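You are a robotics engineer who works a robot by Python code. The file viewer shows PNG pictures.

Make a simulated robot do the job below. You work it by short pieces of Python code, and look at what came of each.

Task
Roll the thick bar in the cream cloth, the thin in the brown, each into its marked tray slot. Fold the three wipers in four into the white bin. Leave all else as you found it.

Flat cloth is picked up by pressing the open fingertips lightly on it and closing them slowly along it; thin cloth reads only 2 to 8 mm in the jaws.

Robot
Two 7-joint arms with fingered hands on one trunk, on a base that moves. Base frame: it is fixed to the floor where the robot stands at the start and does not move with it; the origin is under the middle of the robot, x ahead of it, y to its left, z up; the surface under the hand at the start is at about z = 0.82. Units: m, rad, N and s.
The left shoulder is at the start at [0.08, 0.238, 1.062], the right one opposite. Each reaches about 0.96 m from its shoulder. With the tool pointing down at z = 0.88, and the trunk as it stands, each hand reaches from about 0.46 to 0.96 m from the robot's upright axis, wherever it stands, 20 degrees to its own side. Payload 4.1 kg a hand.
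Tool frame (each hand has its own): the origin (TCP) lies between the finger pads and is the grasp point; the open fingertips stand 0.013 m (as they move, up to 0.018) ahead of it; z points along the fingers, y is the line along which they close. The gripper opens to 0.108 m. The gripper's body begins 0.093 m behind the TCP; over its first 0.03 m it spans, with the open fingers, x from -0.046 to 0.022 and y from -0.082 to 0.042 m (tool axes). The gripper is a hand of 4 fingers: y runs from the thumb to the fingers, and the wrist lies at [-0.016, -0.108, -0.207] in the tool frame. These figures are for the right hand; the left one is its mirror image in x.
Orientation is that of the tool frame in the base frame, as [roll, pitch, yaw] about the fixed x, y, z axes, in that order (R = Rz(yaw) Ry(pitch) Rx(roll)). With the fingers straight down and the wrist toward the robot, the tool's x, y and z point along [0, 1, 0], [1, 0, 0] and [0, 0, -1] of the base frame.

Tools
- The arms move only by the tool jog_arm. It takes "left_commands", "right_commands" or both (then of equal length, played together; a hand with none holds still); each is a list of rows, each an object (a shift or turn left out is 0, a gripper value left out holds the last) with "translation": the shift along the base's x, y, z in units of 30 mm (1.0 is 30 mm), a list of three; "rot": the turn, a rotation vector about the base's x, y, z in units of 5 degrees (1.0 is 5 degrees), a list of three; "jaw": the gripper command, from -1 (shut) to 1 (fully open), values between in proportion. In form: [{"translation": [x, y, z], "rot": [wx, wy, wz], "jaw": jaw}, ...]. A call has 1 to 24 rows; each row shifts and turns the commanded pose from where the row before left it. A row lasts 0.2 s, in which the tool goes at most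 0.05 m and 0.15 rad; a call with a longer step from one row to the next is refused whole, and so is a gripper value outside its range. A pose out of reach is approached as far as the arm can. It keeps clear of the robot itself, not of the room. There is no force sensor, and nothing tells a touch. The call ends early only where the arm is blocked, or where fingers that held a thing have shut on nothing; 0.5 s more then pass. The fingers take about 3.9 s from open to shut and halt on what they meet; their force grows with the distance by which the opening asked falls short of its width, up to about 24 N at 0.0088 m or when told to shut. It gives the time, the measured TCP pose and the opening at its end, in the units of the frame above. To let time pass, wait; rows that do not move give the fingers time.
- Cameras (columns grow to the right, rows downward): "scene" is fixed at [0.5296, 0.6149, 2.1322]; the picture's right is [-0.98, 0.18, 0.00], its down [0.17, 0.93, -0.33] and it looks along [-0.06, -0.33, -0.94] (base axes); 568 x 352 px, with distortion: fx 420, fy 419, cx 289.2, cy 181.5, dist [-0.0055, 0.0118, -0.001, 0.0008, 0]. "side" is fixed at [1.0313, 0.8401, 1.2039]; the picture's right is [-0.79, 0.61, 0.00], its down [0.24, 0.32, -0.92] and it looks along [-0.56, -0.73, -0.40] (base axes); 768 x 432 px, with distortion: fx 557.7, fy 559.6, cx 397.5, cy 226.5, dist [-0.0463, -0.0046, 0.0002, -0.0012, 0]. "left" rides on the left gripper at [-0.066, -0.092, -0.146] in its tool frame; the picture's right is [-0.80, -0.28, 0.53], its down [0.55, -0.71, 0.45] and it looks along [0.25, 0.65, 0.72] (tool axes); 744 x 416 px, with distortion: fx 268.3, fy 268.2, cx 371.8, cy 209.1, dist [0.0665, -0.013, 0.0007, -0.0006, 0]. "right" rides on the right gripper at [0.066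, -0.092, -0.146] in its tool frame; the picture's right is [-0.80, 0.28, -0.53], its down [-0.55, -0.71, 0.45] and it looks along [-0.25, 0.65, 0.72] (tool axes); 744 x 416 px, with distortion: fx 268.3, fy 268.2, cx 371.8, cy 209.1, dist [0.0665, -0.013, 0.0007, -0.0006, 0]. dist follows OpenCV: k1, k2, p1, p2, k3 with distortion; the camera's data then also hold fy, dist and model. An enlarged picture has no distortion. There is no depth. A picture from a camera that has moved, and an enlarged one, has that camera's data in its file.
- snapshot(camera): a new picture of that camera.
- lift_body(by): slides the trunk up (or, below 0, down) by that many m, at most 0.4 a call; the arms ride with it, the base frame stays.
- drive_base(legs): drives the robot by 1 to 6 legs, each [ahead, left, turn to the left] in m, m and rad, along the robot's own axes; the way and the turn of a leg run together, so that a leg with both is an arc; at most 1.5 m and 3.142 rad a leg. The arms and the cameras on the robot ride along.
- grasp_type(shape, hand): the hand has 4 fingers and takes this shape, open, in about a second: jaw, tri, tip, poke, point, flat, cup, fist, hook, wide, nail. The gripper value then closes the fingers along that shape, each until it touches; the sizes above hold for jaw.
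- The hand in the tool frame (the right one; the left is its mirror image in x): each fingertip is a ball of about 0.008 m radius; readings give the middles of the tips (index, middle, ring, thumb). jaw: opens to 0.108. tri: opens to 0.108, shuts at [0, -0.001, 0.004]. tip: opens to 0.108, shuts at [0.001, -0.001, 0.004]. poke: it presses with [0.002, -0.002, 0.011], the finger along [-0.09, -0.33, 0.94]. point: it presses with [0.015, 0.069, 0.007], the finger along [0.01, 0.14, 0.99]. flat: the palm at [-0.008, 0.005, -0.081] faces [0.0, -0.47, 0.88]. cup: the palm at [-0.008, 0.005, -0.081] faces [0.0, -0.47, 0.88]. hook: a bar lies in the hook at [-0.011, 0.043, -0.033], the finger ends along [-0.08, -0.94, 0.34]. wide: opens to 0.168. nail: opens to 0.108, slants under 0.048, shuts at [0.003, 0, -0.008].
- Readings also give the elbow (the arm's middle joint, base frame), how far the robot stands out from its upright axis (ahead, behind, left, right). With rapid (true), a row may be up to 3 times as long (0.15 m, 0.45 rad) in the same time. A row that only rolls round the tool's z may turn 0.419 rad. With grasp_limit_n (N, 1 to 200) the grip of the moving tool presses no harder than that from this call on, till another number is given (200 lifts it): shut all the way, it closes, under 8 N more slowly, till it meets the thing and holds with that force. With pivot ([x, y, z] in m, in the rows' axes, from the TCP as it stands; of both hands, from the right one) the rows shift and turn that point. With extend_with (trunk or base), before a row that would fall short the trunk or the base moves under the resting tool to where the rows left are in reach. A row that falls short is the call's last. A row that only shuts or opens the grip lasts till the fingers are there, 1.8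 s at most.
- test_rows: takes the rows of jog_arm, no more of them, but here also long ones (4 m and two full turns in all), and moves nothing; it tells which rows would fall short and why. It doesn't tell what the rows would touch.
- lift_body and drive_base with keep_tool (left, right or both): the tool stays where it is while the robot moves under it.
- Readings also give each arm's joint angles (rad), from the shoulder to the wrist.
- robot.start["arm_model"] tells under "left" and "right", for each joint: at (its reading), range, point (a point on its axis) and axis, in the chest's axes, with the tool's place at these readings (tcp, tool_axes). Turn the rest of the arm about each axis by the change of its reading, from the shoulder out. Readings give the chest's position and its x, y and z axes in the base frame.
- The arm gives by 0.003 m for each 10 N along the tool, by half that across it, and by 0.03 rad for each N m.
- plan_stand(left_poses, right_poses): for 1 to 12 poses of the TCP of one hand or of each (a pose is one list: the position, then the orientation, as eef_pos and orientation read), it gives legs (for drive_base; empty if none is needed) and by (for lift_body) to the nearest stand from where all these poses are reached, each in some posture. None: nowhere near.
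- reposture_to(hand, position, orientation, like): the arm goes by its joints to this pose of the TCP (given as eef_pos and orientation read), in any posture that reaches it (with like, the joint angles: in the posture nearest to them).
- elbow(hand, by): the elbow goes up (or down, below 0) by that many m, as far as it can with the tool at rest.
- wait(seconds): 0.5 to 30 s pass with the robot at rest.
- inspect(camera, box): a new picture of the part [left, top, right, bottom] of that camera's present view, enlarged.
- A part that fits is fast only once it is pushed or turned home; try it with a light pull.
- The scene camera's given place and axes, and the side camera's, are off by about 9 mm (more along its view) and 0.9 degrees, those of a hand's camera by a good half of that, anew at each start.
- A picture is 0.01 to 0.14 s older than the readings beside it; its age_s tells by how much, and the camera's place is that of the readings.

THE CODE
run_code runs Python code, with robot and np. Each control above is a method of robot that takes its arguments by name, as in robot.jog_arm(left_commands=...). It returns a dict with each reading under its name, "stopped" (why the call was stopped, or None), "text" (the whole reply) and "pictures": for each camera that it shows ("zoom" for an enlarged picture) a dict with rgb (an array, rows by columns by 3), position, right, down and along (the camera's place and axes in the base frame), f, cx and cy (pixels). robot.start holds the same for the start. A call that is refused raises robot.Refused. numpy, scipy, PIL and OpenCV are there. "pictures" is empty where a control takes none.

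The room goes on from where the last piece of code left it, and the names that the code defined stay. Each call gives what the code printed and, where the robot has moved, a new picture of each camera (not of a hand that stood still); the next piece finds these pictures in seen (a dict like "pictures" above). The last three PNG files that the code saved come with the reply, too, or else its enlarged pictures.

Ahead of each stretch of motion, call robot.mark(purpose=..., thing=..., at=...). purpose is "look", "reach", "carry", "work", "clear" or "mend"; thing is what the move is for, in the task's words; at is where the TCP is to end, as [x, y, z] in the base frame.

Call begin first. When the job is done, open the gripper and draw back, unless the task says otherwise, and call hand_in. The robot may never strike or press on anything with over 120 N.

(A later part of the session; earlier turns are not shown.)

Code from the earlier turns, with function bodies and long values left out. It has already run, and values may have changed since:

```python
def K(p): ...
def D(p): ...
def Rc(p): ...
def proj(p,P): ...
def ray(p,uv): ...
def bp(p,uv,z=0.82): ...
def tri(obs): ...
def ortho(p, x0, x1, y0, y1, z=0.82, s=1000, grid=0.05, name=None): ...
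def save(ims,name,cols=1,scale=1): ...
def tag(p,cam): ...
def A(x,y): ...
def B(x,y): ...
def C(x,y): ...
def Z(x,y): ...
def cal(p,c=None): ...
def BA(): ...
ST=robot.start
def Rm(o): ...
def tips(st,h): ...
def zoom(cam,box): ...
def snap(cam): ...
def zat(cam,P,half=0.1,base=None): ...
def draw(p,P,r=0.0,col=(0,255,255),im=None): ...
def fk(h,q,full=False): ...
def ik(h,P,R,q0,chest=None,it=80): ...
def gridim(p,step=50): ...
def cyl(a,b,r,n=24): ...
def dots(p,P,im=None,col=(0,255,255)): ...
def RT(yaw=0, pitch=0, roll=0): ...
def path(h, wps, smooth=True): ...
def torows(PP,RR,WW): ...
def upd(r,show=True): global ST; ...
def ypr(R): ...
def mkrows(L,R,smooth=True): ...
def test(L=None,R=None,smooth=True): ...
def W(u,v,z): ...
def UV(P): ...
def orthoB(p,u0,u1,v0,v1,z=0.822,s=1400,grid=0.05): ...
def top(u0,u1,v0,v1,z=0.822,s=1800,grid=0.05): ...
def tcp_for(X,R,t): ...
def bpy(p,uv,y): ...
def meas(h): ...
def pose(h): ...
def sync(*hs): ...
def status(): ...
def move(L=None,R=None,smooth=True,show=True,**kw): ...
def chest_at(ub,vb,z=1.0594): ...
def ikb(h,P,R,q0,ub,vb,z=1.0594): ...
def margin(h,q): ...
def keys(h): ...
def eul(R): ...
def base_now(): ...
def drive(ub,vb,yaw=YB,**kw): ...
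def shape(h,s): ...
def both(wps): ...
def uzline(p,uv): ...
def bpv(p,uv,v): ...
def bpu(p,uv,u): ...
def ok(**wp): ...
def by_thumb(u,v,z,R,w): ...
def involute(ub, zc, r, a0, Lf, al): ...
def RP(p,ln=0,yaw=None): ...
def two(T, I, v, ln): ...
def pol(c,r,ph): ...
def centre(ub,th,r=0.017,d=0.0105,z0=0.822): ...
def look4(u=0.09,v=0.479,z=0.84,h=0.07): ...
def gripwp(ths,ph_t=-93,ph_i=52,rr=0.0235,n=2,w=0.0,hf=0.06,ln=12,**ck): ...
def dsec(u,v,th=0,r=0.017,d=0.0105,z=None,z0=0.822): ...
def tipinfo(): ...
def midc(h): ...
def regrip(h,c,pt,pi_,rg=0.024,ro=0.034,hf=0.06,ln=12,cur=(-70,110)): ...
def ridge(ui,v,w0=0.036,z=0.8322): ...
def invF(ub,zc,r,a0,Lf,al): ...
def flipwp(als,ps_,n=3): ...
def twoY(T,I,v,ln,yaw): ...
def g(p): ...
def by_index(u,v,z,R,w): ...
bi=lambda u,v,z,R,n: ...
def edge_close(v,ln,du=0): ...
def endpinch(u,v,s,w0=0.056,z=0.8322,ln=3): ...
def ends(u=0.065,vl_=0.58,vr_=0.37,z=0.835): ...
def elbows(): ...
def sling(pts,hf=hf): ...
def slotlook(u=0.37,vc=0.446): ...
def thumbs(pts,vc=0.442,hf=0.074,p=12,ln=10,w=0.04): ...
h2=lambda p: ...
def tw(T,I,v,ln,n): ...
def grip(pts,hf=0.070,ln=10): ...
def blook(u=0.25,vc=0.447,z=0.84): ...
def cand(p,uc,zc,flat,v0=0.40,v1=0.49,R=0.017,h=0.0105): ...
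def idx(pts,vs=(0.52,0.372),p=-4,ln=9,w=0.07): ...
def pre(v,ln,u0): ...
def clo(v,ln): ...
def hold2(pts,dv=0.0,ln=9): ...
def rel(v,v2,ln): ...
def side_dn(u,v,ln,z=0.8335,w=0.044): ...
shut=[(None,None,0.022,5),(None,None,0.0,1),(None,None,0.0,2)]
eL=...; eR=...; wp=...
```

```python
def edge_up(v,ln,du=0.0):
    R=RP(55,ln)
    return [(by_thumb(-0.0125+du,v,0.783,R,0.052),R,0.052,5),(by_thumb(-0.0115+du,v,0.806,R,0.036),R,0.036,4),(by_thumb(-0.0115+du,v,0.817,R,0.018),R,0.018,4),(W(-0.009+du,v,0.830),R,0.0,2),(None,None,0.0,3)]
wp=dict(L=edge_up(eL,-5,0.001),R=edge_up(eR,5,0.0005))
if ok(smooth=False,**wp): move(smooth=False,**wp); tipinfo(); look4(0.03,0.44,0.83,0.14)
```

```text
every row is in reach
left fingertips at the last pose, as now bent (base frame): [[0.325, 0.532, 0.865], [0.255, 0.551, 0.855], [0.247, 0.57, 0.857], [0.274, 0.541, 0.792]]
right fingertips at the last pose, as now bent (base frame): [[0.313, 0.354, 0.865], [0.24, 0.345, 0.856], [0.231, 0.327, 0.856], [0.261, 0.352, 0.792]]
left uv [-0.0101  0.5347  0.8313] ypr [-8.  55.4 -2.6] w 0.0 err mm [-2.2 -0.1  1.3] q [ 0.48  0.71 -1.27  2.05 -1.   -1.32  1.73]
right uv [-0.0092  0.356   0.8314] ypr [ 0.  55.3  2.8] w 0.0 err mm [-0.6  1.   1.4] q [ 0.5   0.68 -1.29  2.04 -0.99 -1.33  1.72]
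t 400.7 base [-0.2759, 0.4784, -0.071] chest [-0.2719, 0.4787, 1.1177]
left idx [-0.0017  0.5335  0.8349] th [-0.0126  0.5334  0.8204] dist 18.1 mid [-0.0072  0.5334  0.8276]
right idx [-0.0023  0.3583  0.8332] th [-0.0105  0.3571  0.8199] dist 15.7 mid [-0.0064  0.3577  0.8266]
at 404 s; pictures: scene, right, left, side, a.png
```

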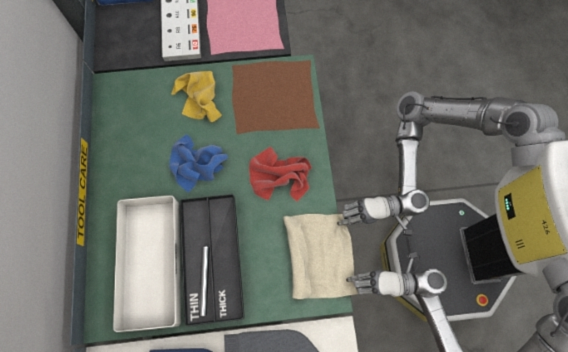

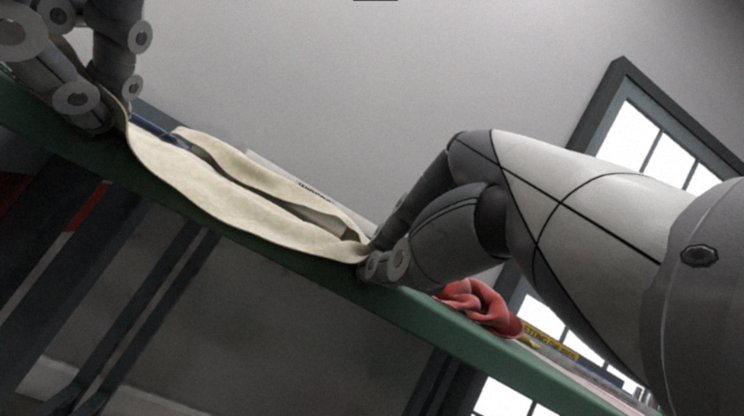

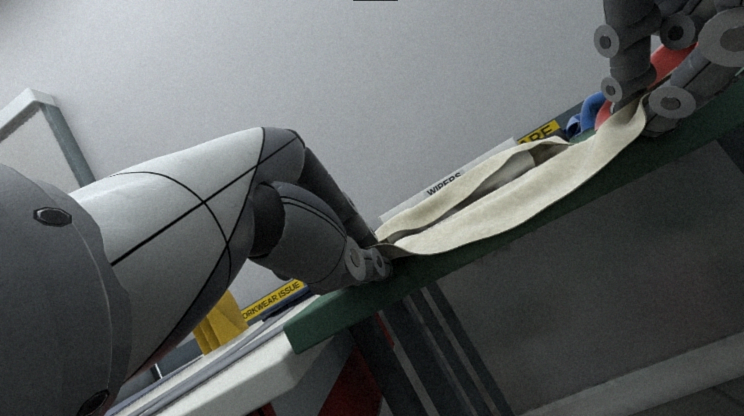

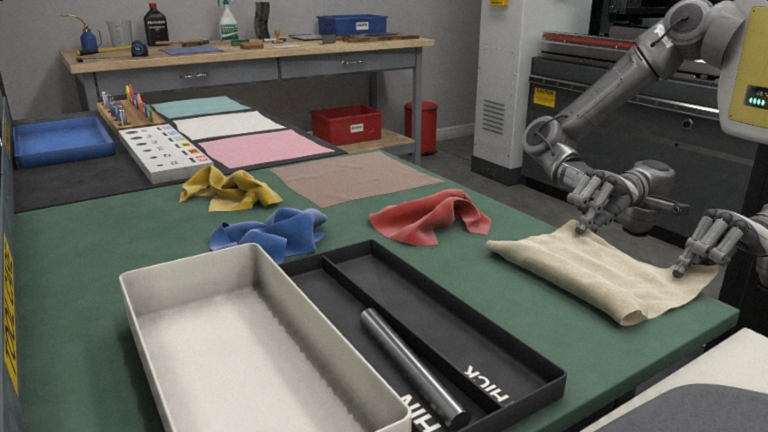

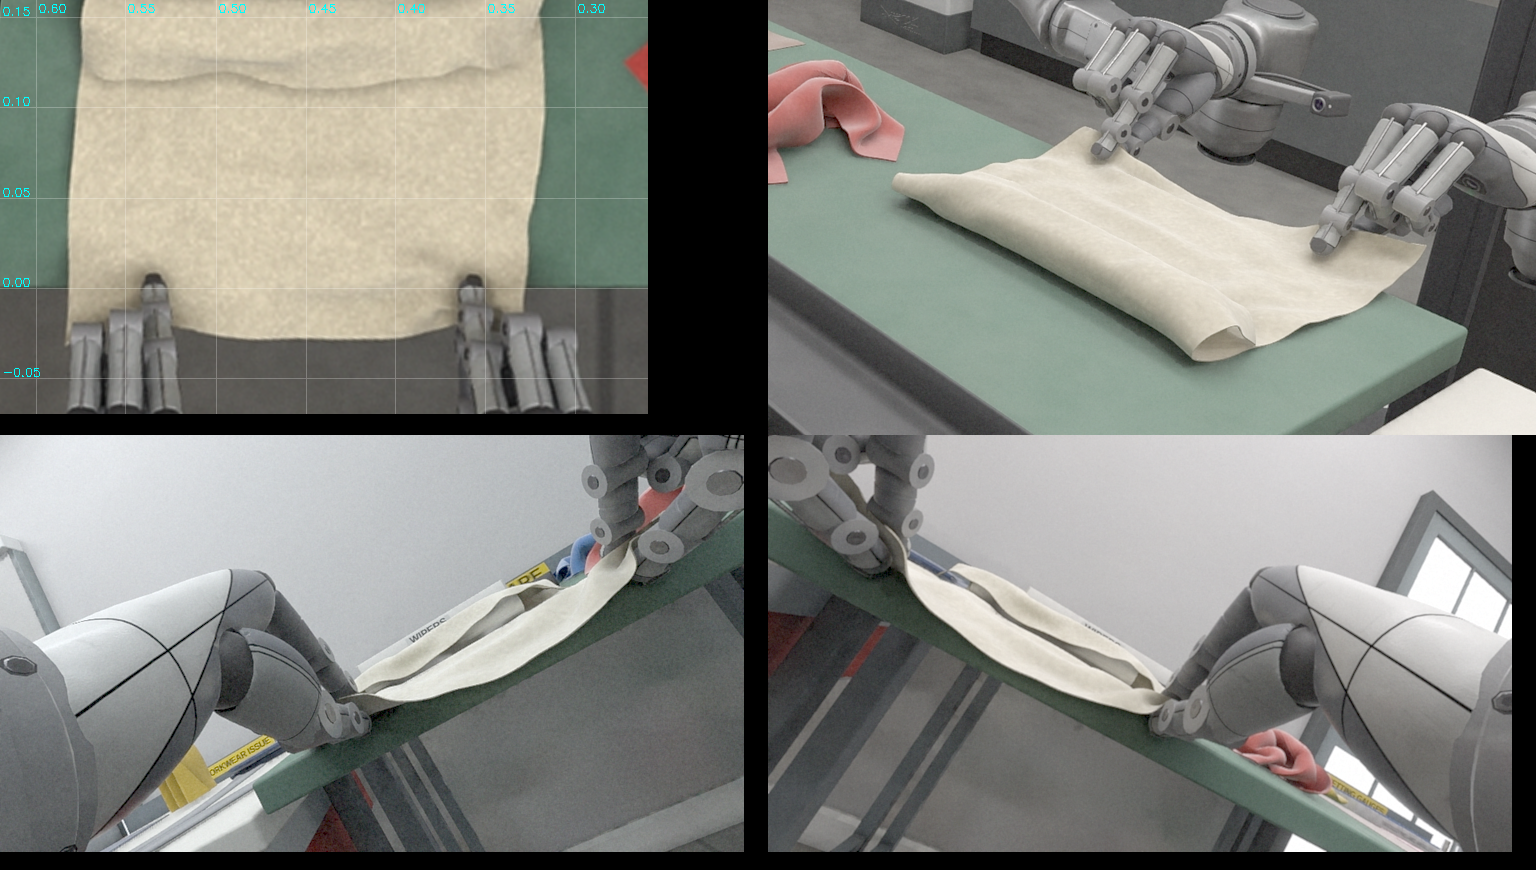

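```python
robot.mark(purpose='work',thing='cream cloth',at=W(0.222,0.445,0.842).tolist())
def flip(pts,vl_,vr_,ln=5): return dict(L=[(W(u,vl_,z),RP(p,-ln),0.0,n) for u,z,p,n in pts],R=[(W(u,vr_,z),RP(p,ln),0.0,n) for u,z,p,n in pts])
wp=flip([(0.0,0.868,52,3),(0.05,0.905,42,3),(0.11,0.917,28,3),(0.168,0.905,14,3)],eL+0.004,eR-0.004)
if ok(**wp): move(**wp); tipinfo(); look4(0.13,0.445,0.85,0.12)
```

```text
every row is in reach
left fingertips at the last pose, as now bent (base frame): [[0.475, 0.524, 0.903], [0.456, 0.542, 0.965], [0.454, 0.561, 0.97], [0.464, 0.526, 0.9]]
right fingertips at the last pose, as now bent (base frame): [[0.466, 0.342, 0.902], [0.442, 0.327, 0.957], [0.437, 0.309, 0.963], [0.452, 0.342, 0.899]]
left uv [0.167  0.5389 0.9057] ypr [-5.3 14.2 -4.8] w 0.0 err mm [-1.  -0.1  0.7] q [ 0.99  0.69 -0.96  1.85  0.41 -1.35  1.26]
right uv [0.1673 0.3517 0.9065] ypr [-2.5 13.8  4.8] w 0.0 err mm [-0.7  0.7  1.5] q [ 1.    0.66 -0.96  1.84  0.41 -1.36  1.25]
t 408.8 base [-0.2759, 0.4784, -0.071] chest [-0.2692, 0.4784, 1.1168]
left idx [0.1717 0.5362 0.9028] th [0.1607 0.5375 0.9   ] dist 11.4 mid [0.1662 0.5369 0.9014]
right idx [0.1715 0.3542 0.9037] th [0.1587 0.3527 0.8987] dist 13.8 mid [0.1651 0.3535 0.9012]
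at 413 s; pictures: scene, right, left, side, a.png
```

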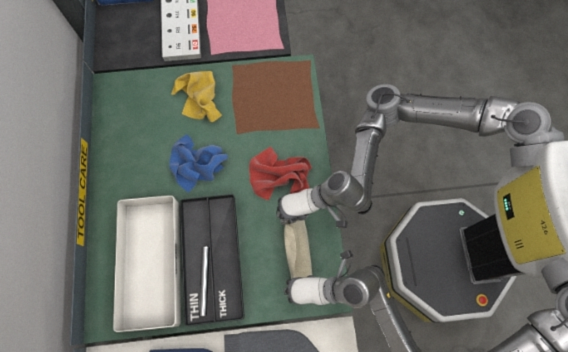

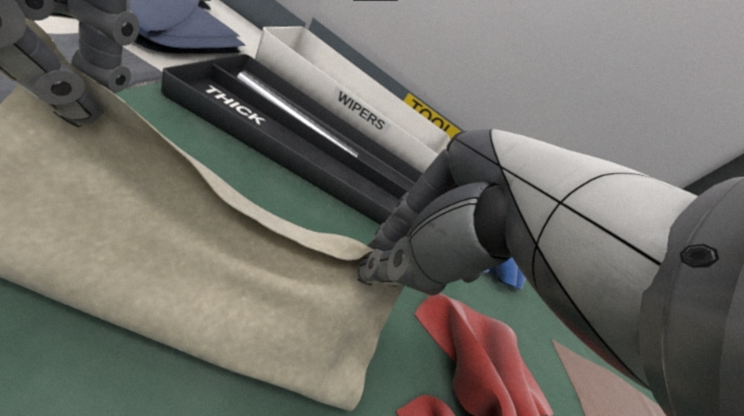

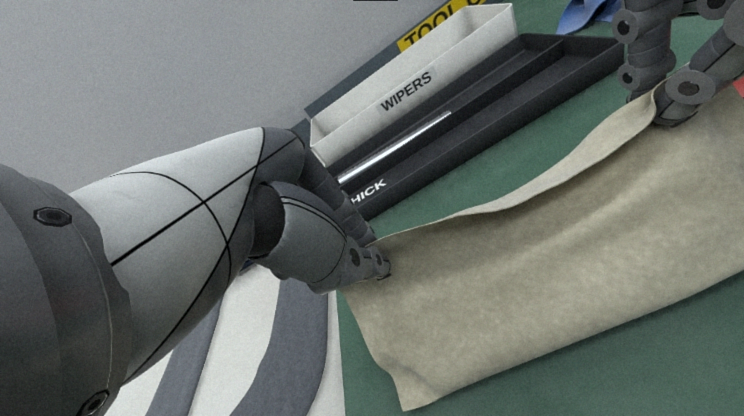

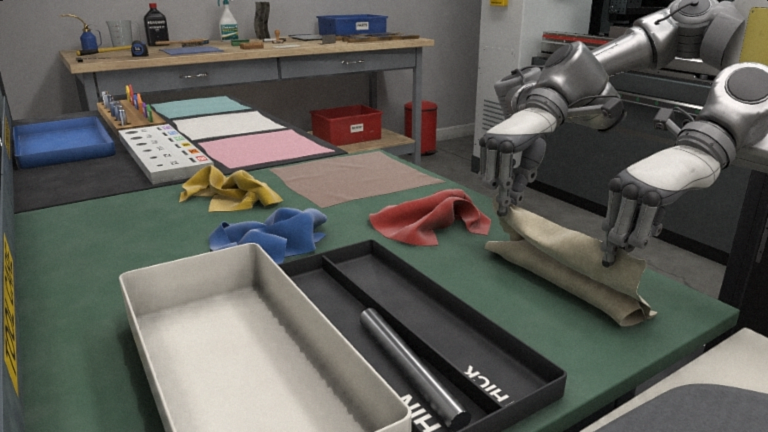

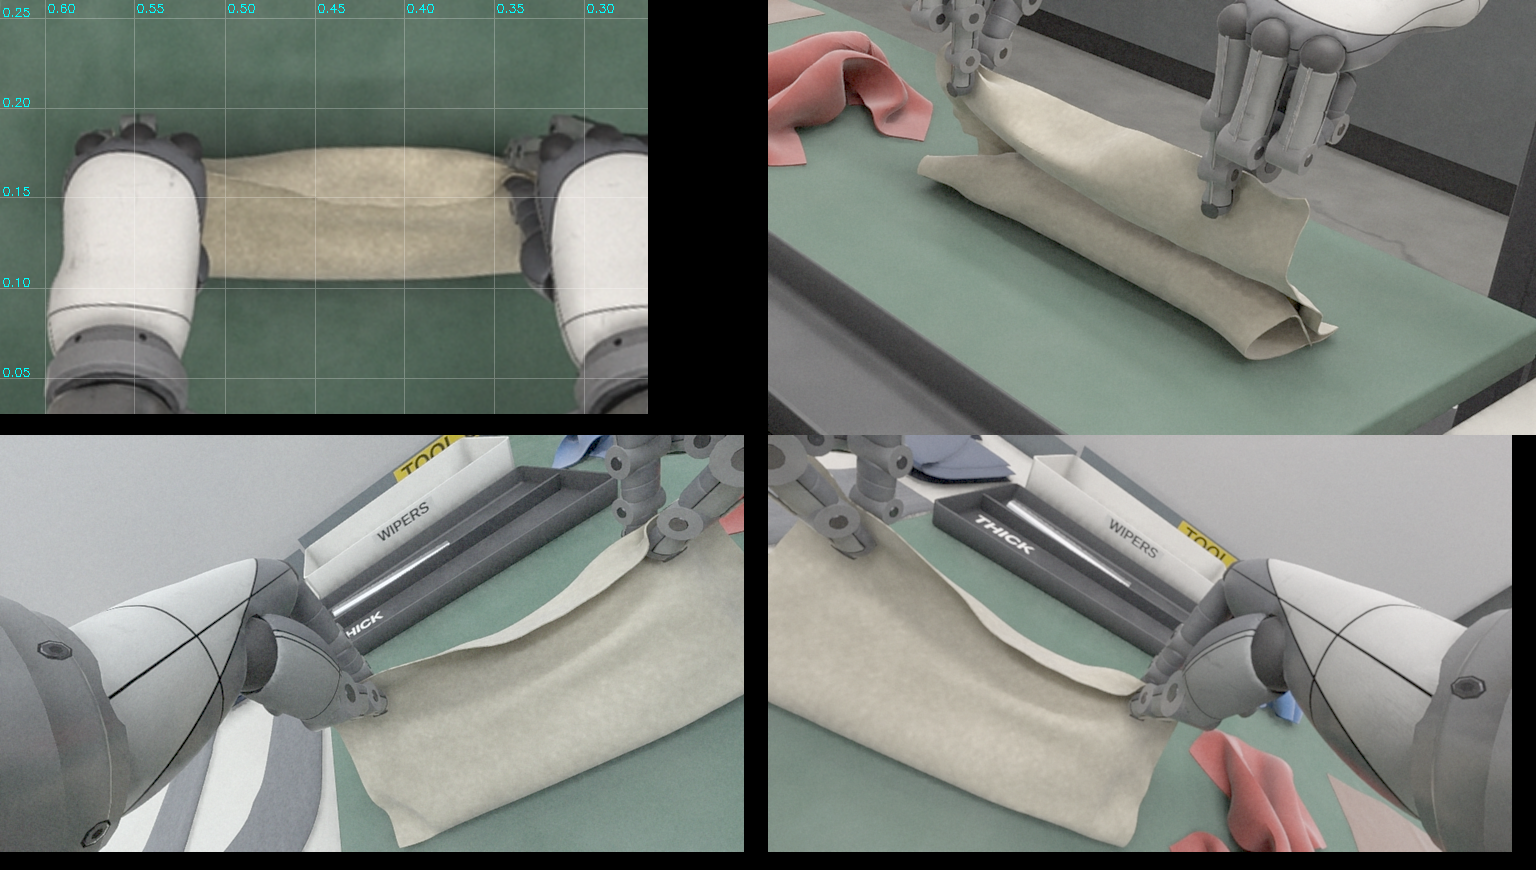

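```python
wp=flip([(0.207,0.892,7,3),(0.234,0.862,2,4)],eL+0.004,eR-0.004)
if ok(**wp): move(**wp); tipinfo(); look4(0.16,0.445,0.84,0.12)
```

```text
every row is in reach
left fingertips at the last pose, as now bent (base frame): [[0.541, 0.52, 0.859], [0.535, 0.537, 0.925], [0.534, 0.556, 0.93], [0.53, 0.522, 0.859]]
right fingertips at the last pose, as now bent (base frame): [[0.53, 0.337, 0.859], [0.52, 0.321, 0.925], [0.516, 0.303, 0.931], [0.516, 0.337, 0.858]]
left uv [0.2324 0.5385 0.8629] ypr [-4.   2.1 -4.7] w 0.0 err mm [-1.6 -0.4  0.9] q [ 1.12  0.58 -0.98  1.45  0.68 -1.24  1.08]
right uv [0.2334 0.3514 0.8632] ypr [-3.7  2.   5.2] w 0.0 err mm [-0.6  0.4  1.2] q [ 1.12  0.55 -0.97  1.43  0.67 -1.24  1.07]
t 419.5 base [-0.2759, 0.4784, -0.071] chest [-0.269, 0.4784, 1.1175]
left idx [0.2365 0.5359 0.859 ] th [0.2251 0.5372 0.8586] dist 11.5 mid [0.2308 0.5366 0.8588]
right idx [0.2369 0.3539 0.8596] th [0.2233 0.3525 0.8573] dist 13.9 mid [0.2301 0.3532 0.8584]
at 420 s; pictures: scene, right, left, side, a.png
```

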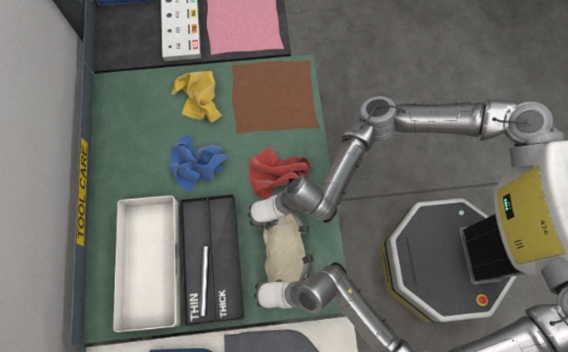

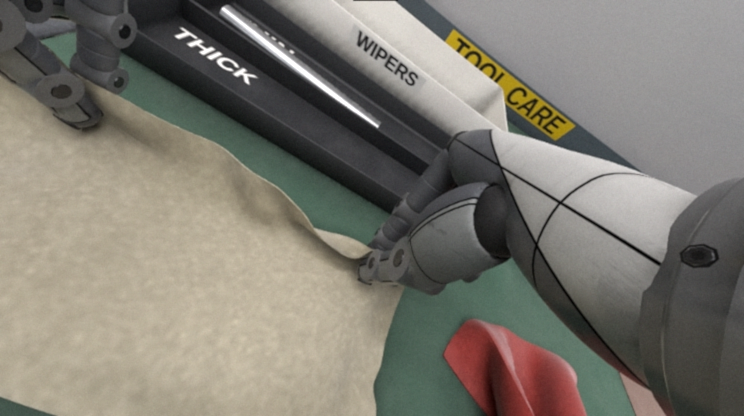

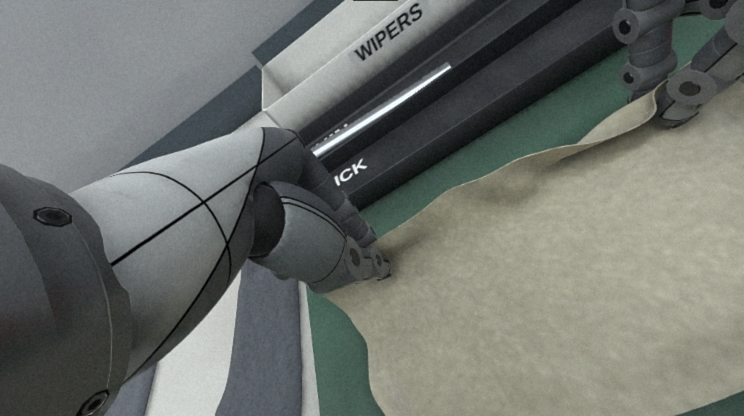

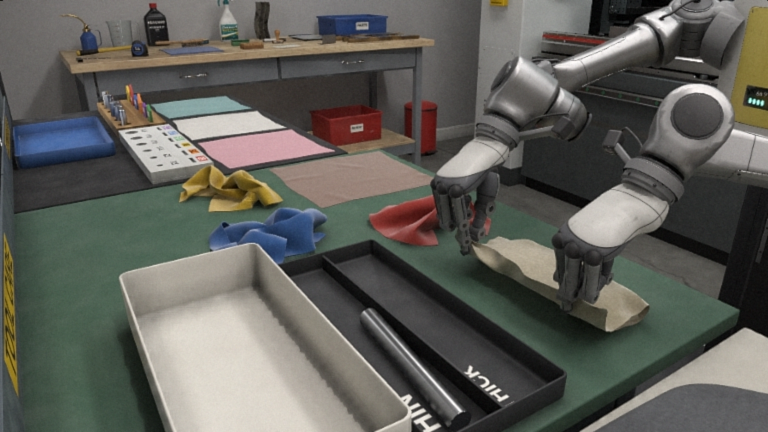

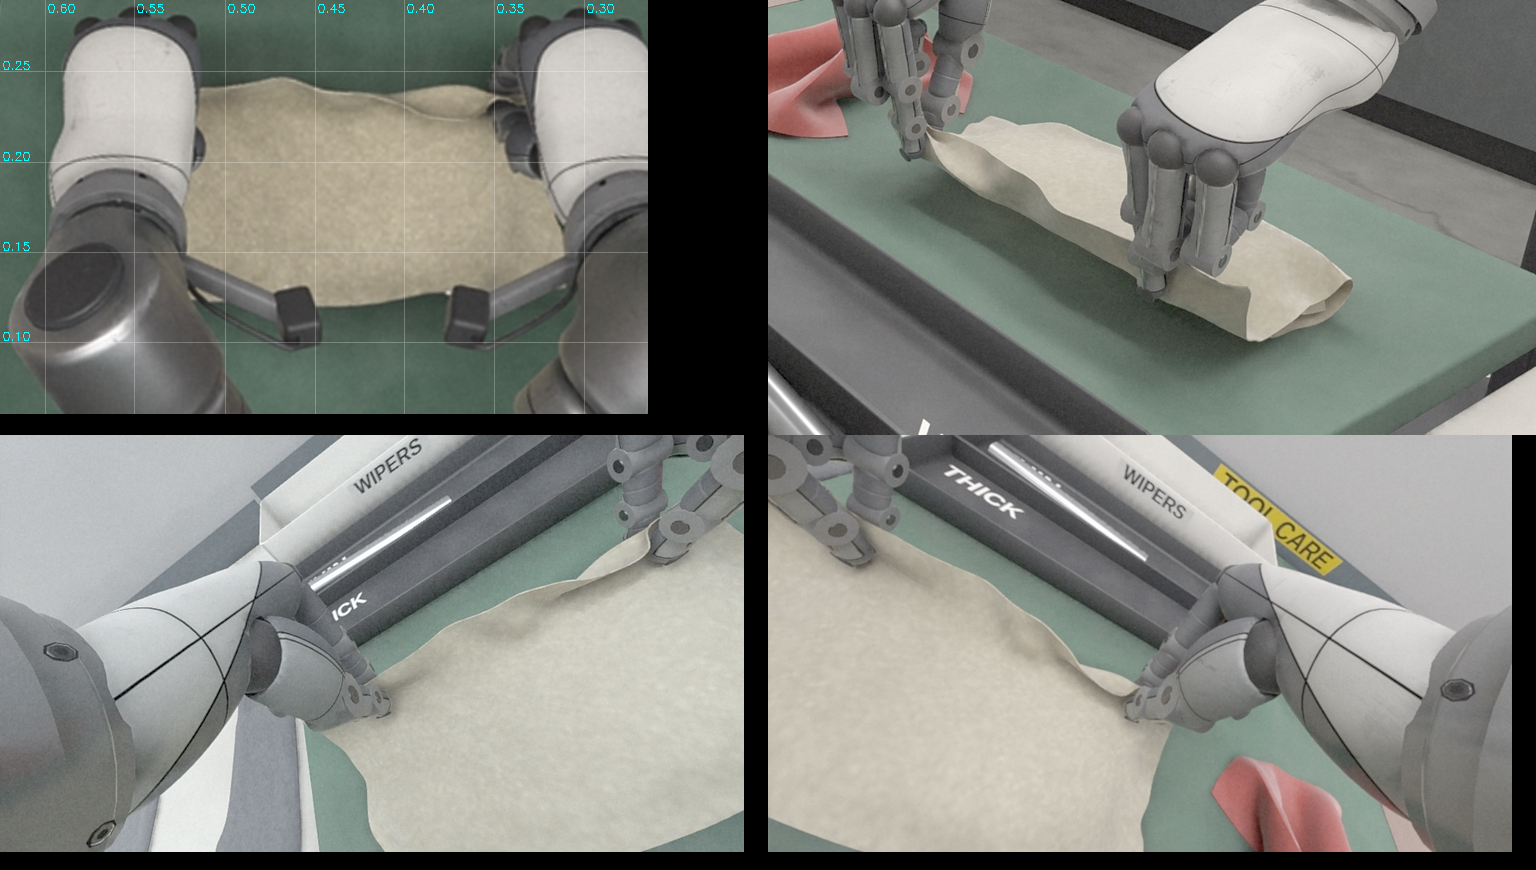

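```python
wp=flip([(0.237,0.846,-2,3)],eL+0.004,eR-0.004)
if ok(**wp):
    move(show=False,**wp)
    gL,gR=0.512,0.372
    def rl(v,v2,s): return [(W(0.248,v,0.846),RP(-2,-5*s),0.022,4),(W(0.256,v,0.858),RP(0,-5*s),0.034,3),(W(0.245,v,0.885),RP(0,-6*s),0.04,3),(W(0.148,v2,0.882),RP(0,-10*s),0.05,6)]
    robot.mark(purpose='reach',thing='thick bar in the cream cloth',at=W(0.146,0.442,0.834).tolist())
    wp=dict(L=rl(eL+0.004,gL,1),R=rl(eR-0.004,gR,-1))
    if ok(**wp): move(**wp); blook(0.16,0.445)
```

```text
every row is in reach
left fingertips at the last pose, as now bent (base frame): [[0.544, 0.52, 0.843], [0.542, 0.536, 0.909], [0.542, 0.555, 0.914], [0.533, 0.521, 0.843]]
right fingertips at the last pose, as now bent (base frame): [[0.533, 0.337, 0.843], [0.527, 0.32, 0.909], [0.524, 0.302, 0.915], [0.519, 0.337, 0.842]]
every row is in reach
left fingertips at the last pose, as now bent (base frame): [[0.453, 0.498, 0.879], [0.45, 0.521, 0.943], [0.449, 0.54, 0.947], [0.443, 0.5, 0.879]]
right fingertips at the last pose, as now bent (base frame): [[0.446, 0.364, 0.879], [0.437, 0.342, 0.944], [0.434, 0.323, 0.948], [0.433, 0.364, 0.878]]
left uv [0.1456 0.5118 0.8826] ypr [-3.8  0.3 -9.9] w 0.0484 err mm [-2.4 -0.1  0.6] q [ 1.03  0.65 -0.94  1.8   0.68 -1.4   1.26]
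right uv [0.1474 0.3719 0.8829] ypr [-3.8  0.  10.1] w 0.0438 err mm [-0.6 -0.1  0.9] q [ 1.03  0.63 -0.91  1.78  0.68 -1.4   1.23]
t 425.6 base [-0.2759, 0.4784, -0.071] chest [-0.2698, 0.4783, 1.117]
at 426 s; pictures: scene, right, left, side, a.png
```

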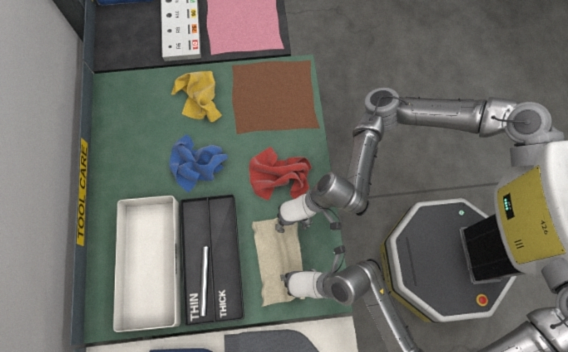

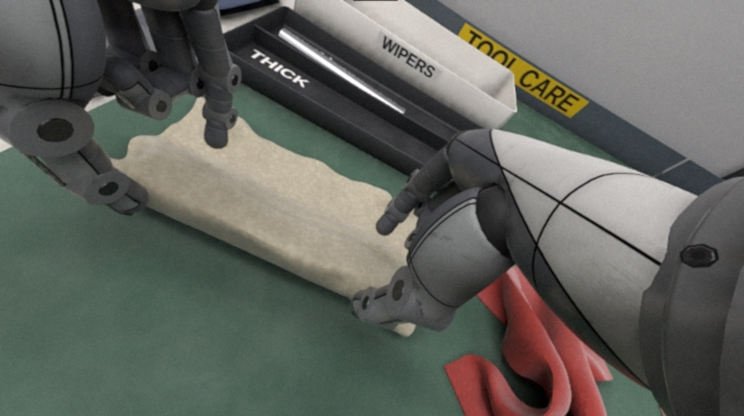

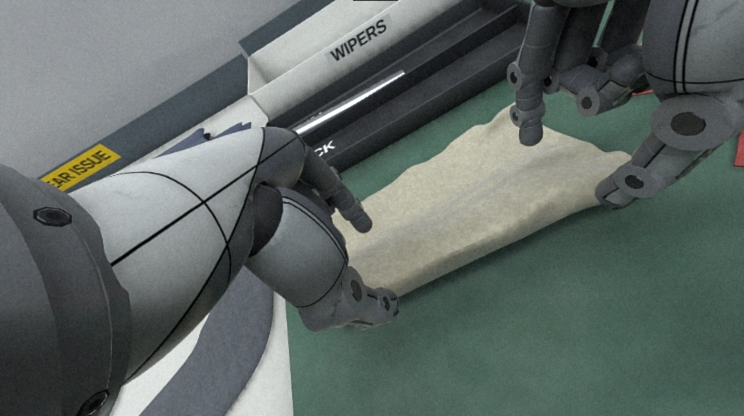

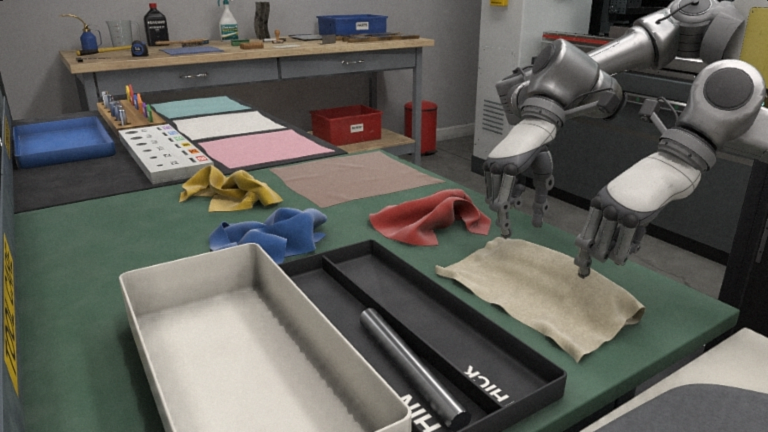

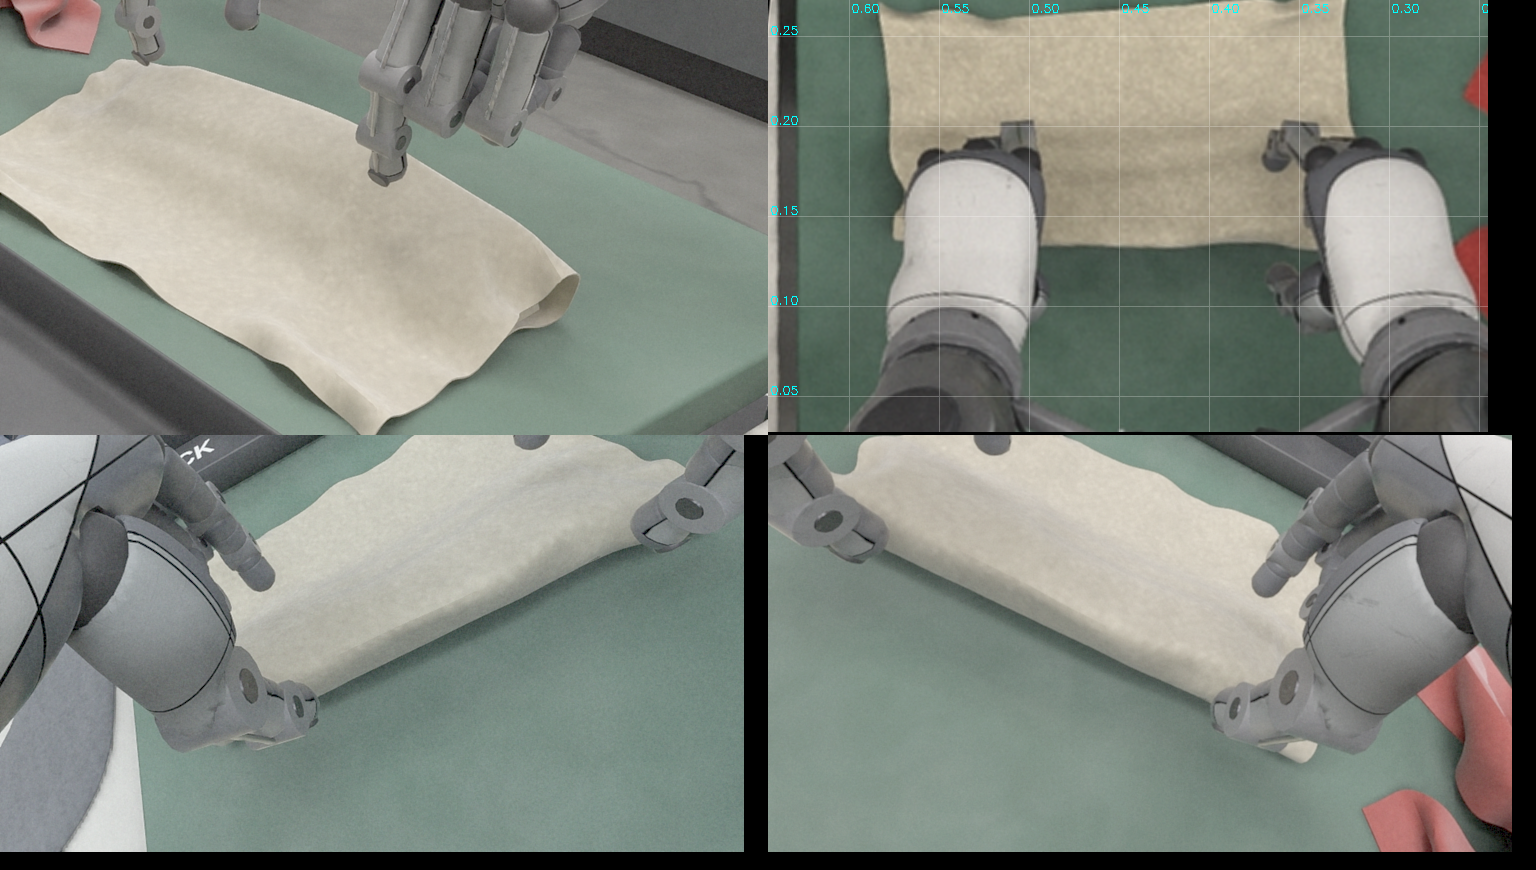

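```python
a=zat('side',W(0.157,0.45,0.845),0.04); b=zat('left',W(0.157,0.44,0.85),0.05)
e=zat('side',W(0.155,0.575,0.835),0.035)
save([cand(a,0.157,0.839,'up',0.425,0.465),cand(b,0.157,0.839,'up',0.40,0.47),g(e),g(top(0.09,0.30,0.28,0.62,0.84,2000,0.02))],'a.png',2)
```

```text
at 426 s; pictures: a.png
```

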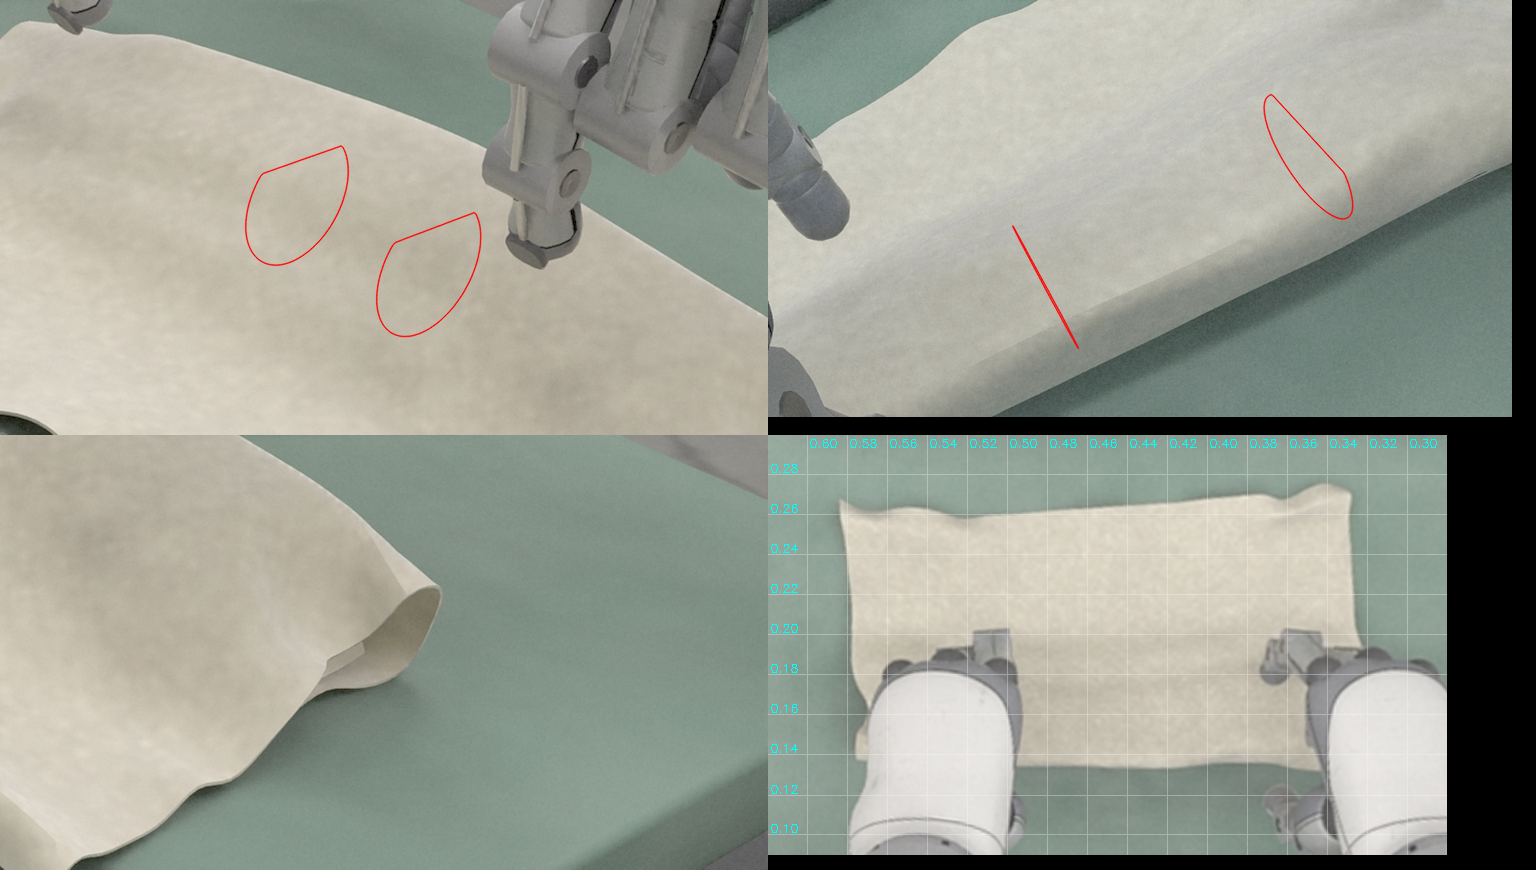

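```python
wp=dict(L=side_dn(0.156,gL,-10,0.8335,0.048),R=side_dn(0.155,gR,10,0.8335,0.048))
if ok(**wp):
    move(**wp); tipinfo()
    if max(tips(ST,h)[[0,3],2].max() for h in('left','right'))<0.8345:
        move(L=shut,R=shut,smooth=False,show=False); tipinfo()
        robot.mark(purpose='carry',thing='thick bar in the cream cloth',at=W(0.357,0.44,0.839).tolist())
        wp=grip([(0.156,0.442,0.85,0,3),(0.165,0.442,0.915,0,5)])
        if ok(**wp): move(**wp); tipinfo()
    e=zat('side',W(0.168,0.575,0.915),0.035)
    save([g(e),g(zat('side',W(0.168,0.48,0.90),0.1)),g(zat('left',W(0.165,0.47,0.9),0.1)),g(zat('right',W(0.165,0.41,0.9),0.1))],'a.png',2)
```

```text
every row is in reach
left fingertips at the last pose, as now bent (base frame): [[0.49, 0.498, 0.831], [0.457, 0.518, 0.882], [0.453, 0.538, 0.889], [0.426, 0.505, 0.831]]
right fingertips at the last pose, as now bent (base frame): [[0.481, 0.36, 0.83], [0.444, 0.344, 0.882], [0.439, 0.325, 0.888], [0.417, 0.361, 0.831]]
left uv [0.1542 0.511  0.8347] ypr [-3.9  0.2 -9.9] w 0.0484 err mm [-1.9 -0.8  1.2] q [ 0.98  0.62 -0.97  1.72  0.61 -1.31  1.24]
right uv [0.1548 0.3727 0.8349] ypr [-3.7 -0.2 10. ] w 0.0466 err mm [-0.2  0.7  1.4] q [ 0.98  0.6  -0.96  1.71  0.62 -1.32  1.23]
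t 427.2 base [-0.2759, 0.4784, -0.071] chest [-0.2695, 0.4785, 1.1173]
left idx [0.187  0.5101 0.8306] th [0.1228 0.5136 0.8315] dist 64.3 mid [0.1549 0.5118 0.831 ]
right idx [0.1854 0.3735 0.8299] th [0.1212 0.3702 0.831 ] dist 64.3 mid [0.1533 0.3718 0.8304]
left idx [0.1752 0.5111 0.8293] th [0.1308 0.513  0.8293] dist 44.4 mid [0.153  0.512  0.8293]
right idx [0.1764 0.3859 0.8293] th [0.1339 0.3722 0.8309] dist 44.7 mid [0.1552 0.379  0.8301]
every row is in reach
left fingertips at the last pose, as now bent (base frame): [[0.488, 0.498, 0.913], [0.467, 0.52, 0.977], [0.465, 0.539, 0.981], [0.444, 0.503, 0.913]]
right fingertips at the last pose, as now bent (base frame): [[0.481, 0.373, 0.913], [0.455, 0.341, 0.977], [0.451, 0.322, 0.981], [0.437, 0.361, 0.914]]
left uv [0.1636 0.5111 0.9158] ypr [-3.8  0.1 -9.9] w 0.0277 err mm [-1.4 -0.8  0.8] q [ 1.1   0.65 -0.91  1.75  0.74 -1.42  1.22]
right uv [0.1657 0.3719 0.9162] ypr [-4.4 -0.1 10. ] w 0.0334 err mm [ 0.7 -0.1  1.2] q [ 1.09  0.62 -0.88  1.73  0.73 -1.43  1.21]
t 432.0 base [-0.2759, 0.4784, -0.071] chest [-0.2678, 0.4784, 1.1174]
left idx [0.1841 0.507  0.9127] th [0.1417 0.5116 0.9129] dist 42.6 mid [0.1629 0.5093 0.9128]
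right idx [0.1866 0.3856 0.9128] th [0.1449 0.3711 0.9137] dist 44.2 mid [0.1658 0.3783 0.9132]
at 435 s; pictures: scene, right, left, side, a.png
```

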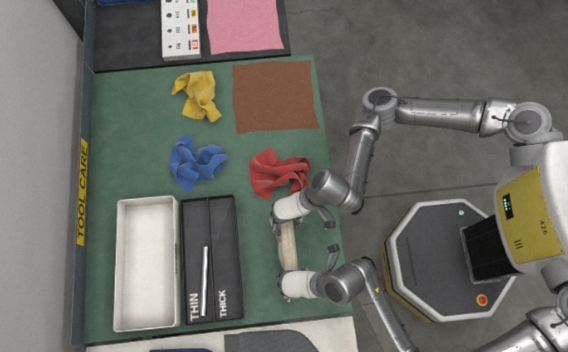

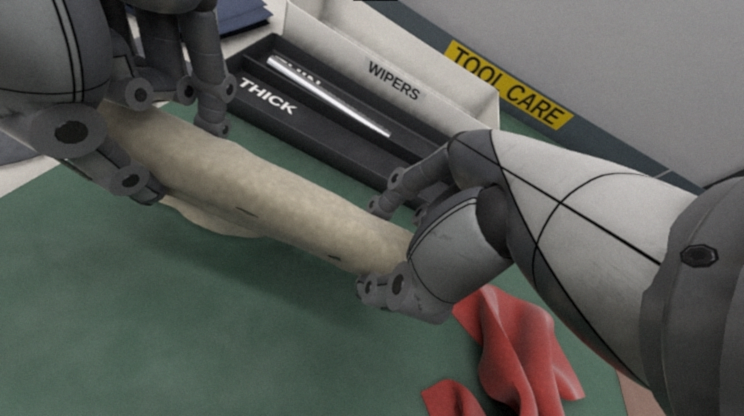

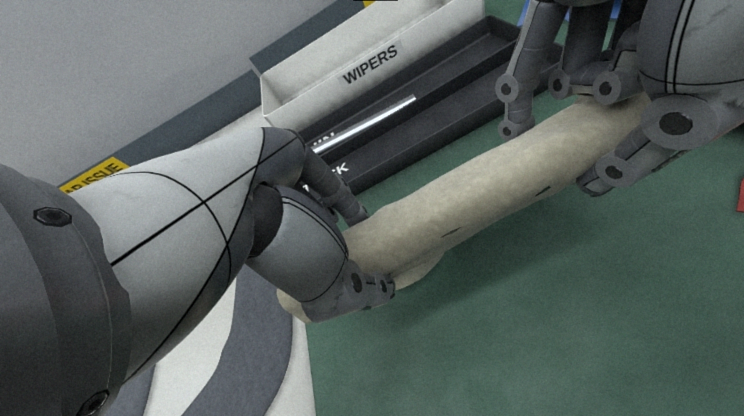

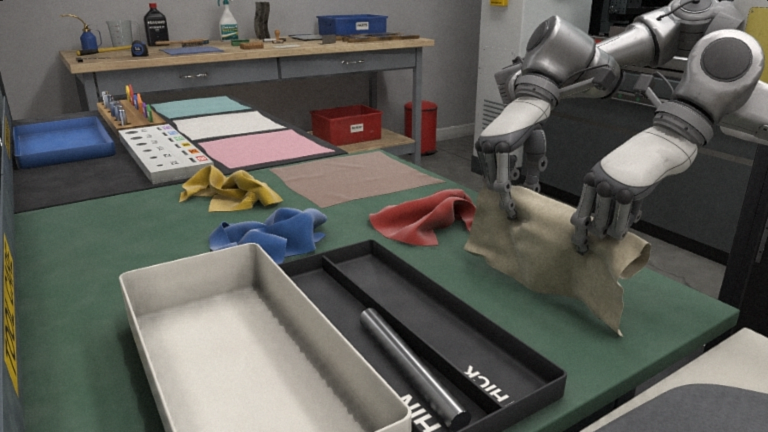

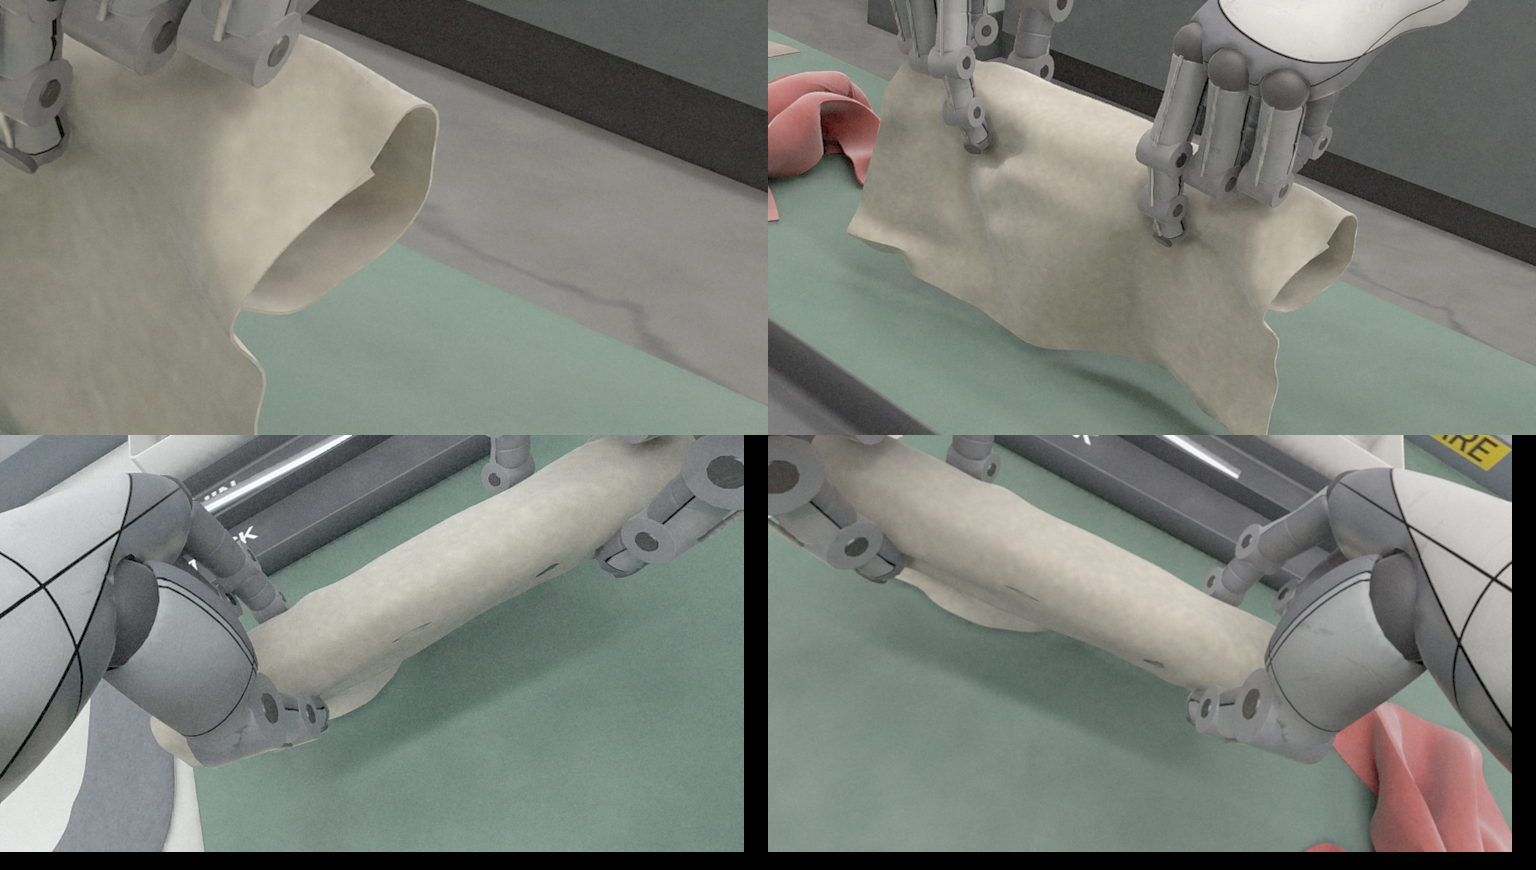

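```python
drive(-0.46,0.435); status(); tipinfo(); elbows()
wp=grip([(0.335,0.436,0.908,-4,4),(0.353,0.436,0.886,-10,3),(0.356,0.436,0.86,-15,3)])
if ok(**wp):
    move(**wp); tipinfo(); elbows(); slotlook(0.35,0.436)
```

```text
base uv [-0.4549  0.4354  0.    ] -4.010704565915763
left uv [0.2817 0.508  0.9152] ypr [-3.5 -0.1 -9.9] w 0.0273 err mm [0. 0. 0.] q [ 1.1   0.65 -0.91  1.75  0.74 -1.42  1.22]
right uv [0.2838 0.3685 0.9157] ypr [-4.3 -0.  10. ] w 0.0328 err mm [0. 0. 0.] q [ 1.09  0.62 -0.89  1.73  0.73 -1.43  1.21]
t 440.5 base [-0.1548, 0.4648, -0.07] chest [-0.1503, 0.4649, 1.1174]
left idx [0.3029 0.5057 0.9115] th [0.2608 0.5083 0.9121] dist 42.2 mid [0.2818 0.507  0.9118]
right idx [0.3047 0.3824 0.9142] th [0.263  0.3677 0.9132] dist 44.2 mid [0.2839 0.375  0.9137]
left elbow [-0.0317  0.8177  1.017 ]
right elbow [-0.0302  0.0611  1.011 ]
every row is in reach
left fingertips at the last pose, as now bent (base frame): [[0.678, 0.477, 0.851], [0.674, 0.5, 0.92], [0.673, 0.519, 0.925], [0.638, 0.483, 0.863]]
right fingertips at the last pose, as now bent (base frame): [[0.669, 0.353, 0.853], [0.661, 0.321, 0.919], [0.658, 0.302, 0.925], [0.628, 0.342, 0.864]]
left uv [0.3557 0.5059 0.8592] ypr [ -1.2 -15.3  -9.6] w 0.0273 err mm [-0.3 -0.1 -0.8] q [ 1.25  0.44 -0.92  1.11  1.01 -1.33  0.89]
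right uv [0.3568 0.3659 0.8598] ypr [ -7.3 -14.9   9.5] w 0.0328 err mm [ 0.7 -0.1 -0.2] q [ 1.24  0.43 -0.9   1.11  0.98 -1.35  0.9 ]
t 443.0 base [-0.1548, 0.4648, -0.07] chest [-0.1491, 0.4648, 1.1174]
left idx [0.3752 0.5035 0.8502] th [0.3359 0.5065 0.8613] dist 40.9 mid [0.3555 0.505  0.8558]
right idx [0.3767 0.3797 0.853 ] th [0.336  0.3653 0.8627] dist 44.2 mid [0.3564 0.3725 0.8578]
left elbow [0.0013 0.7287 1.041 ]
right elbow [0.0015 0.1444 1.038 ]
at 443 s; pictures: scene, right, left, side, a.png
```

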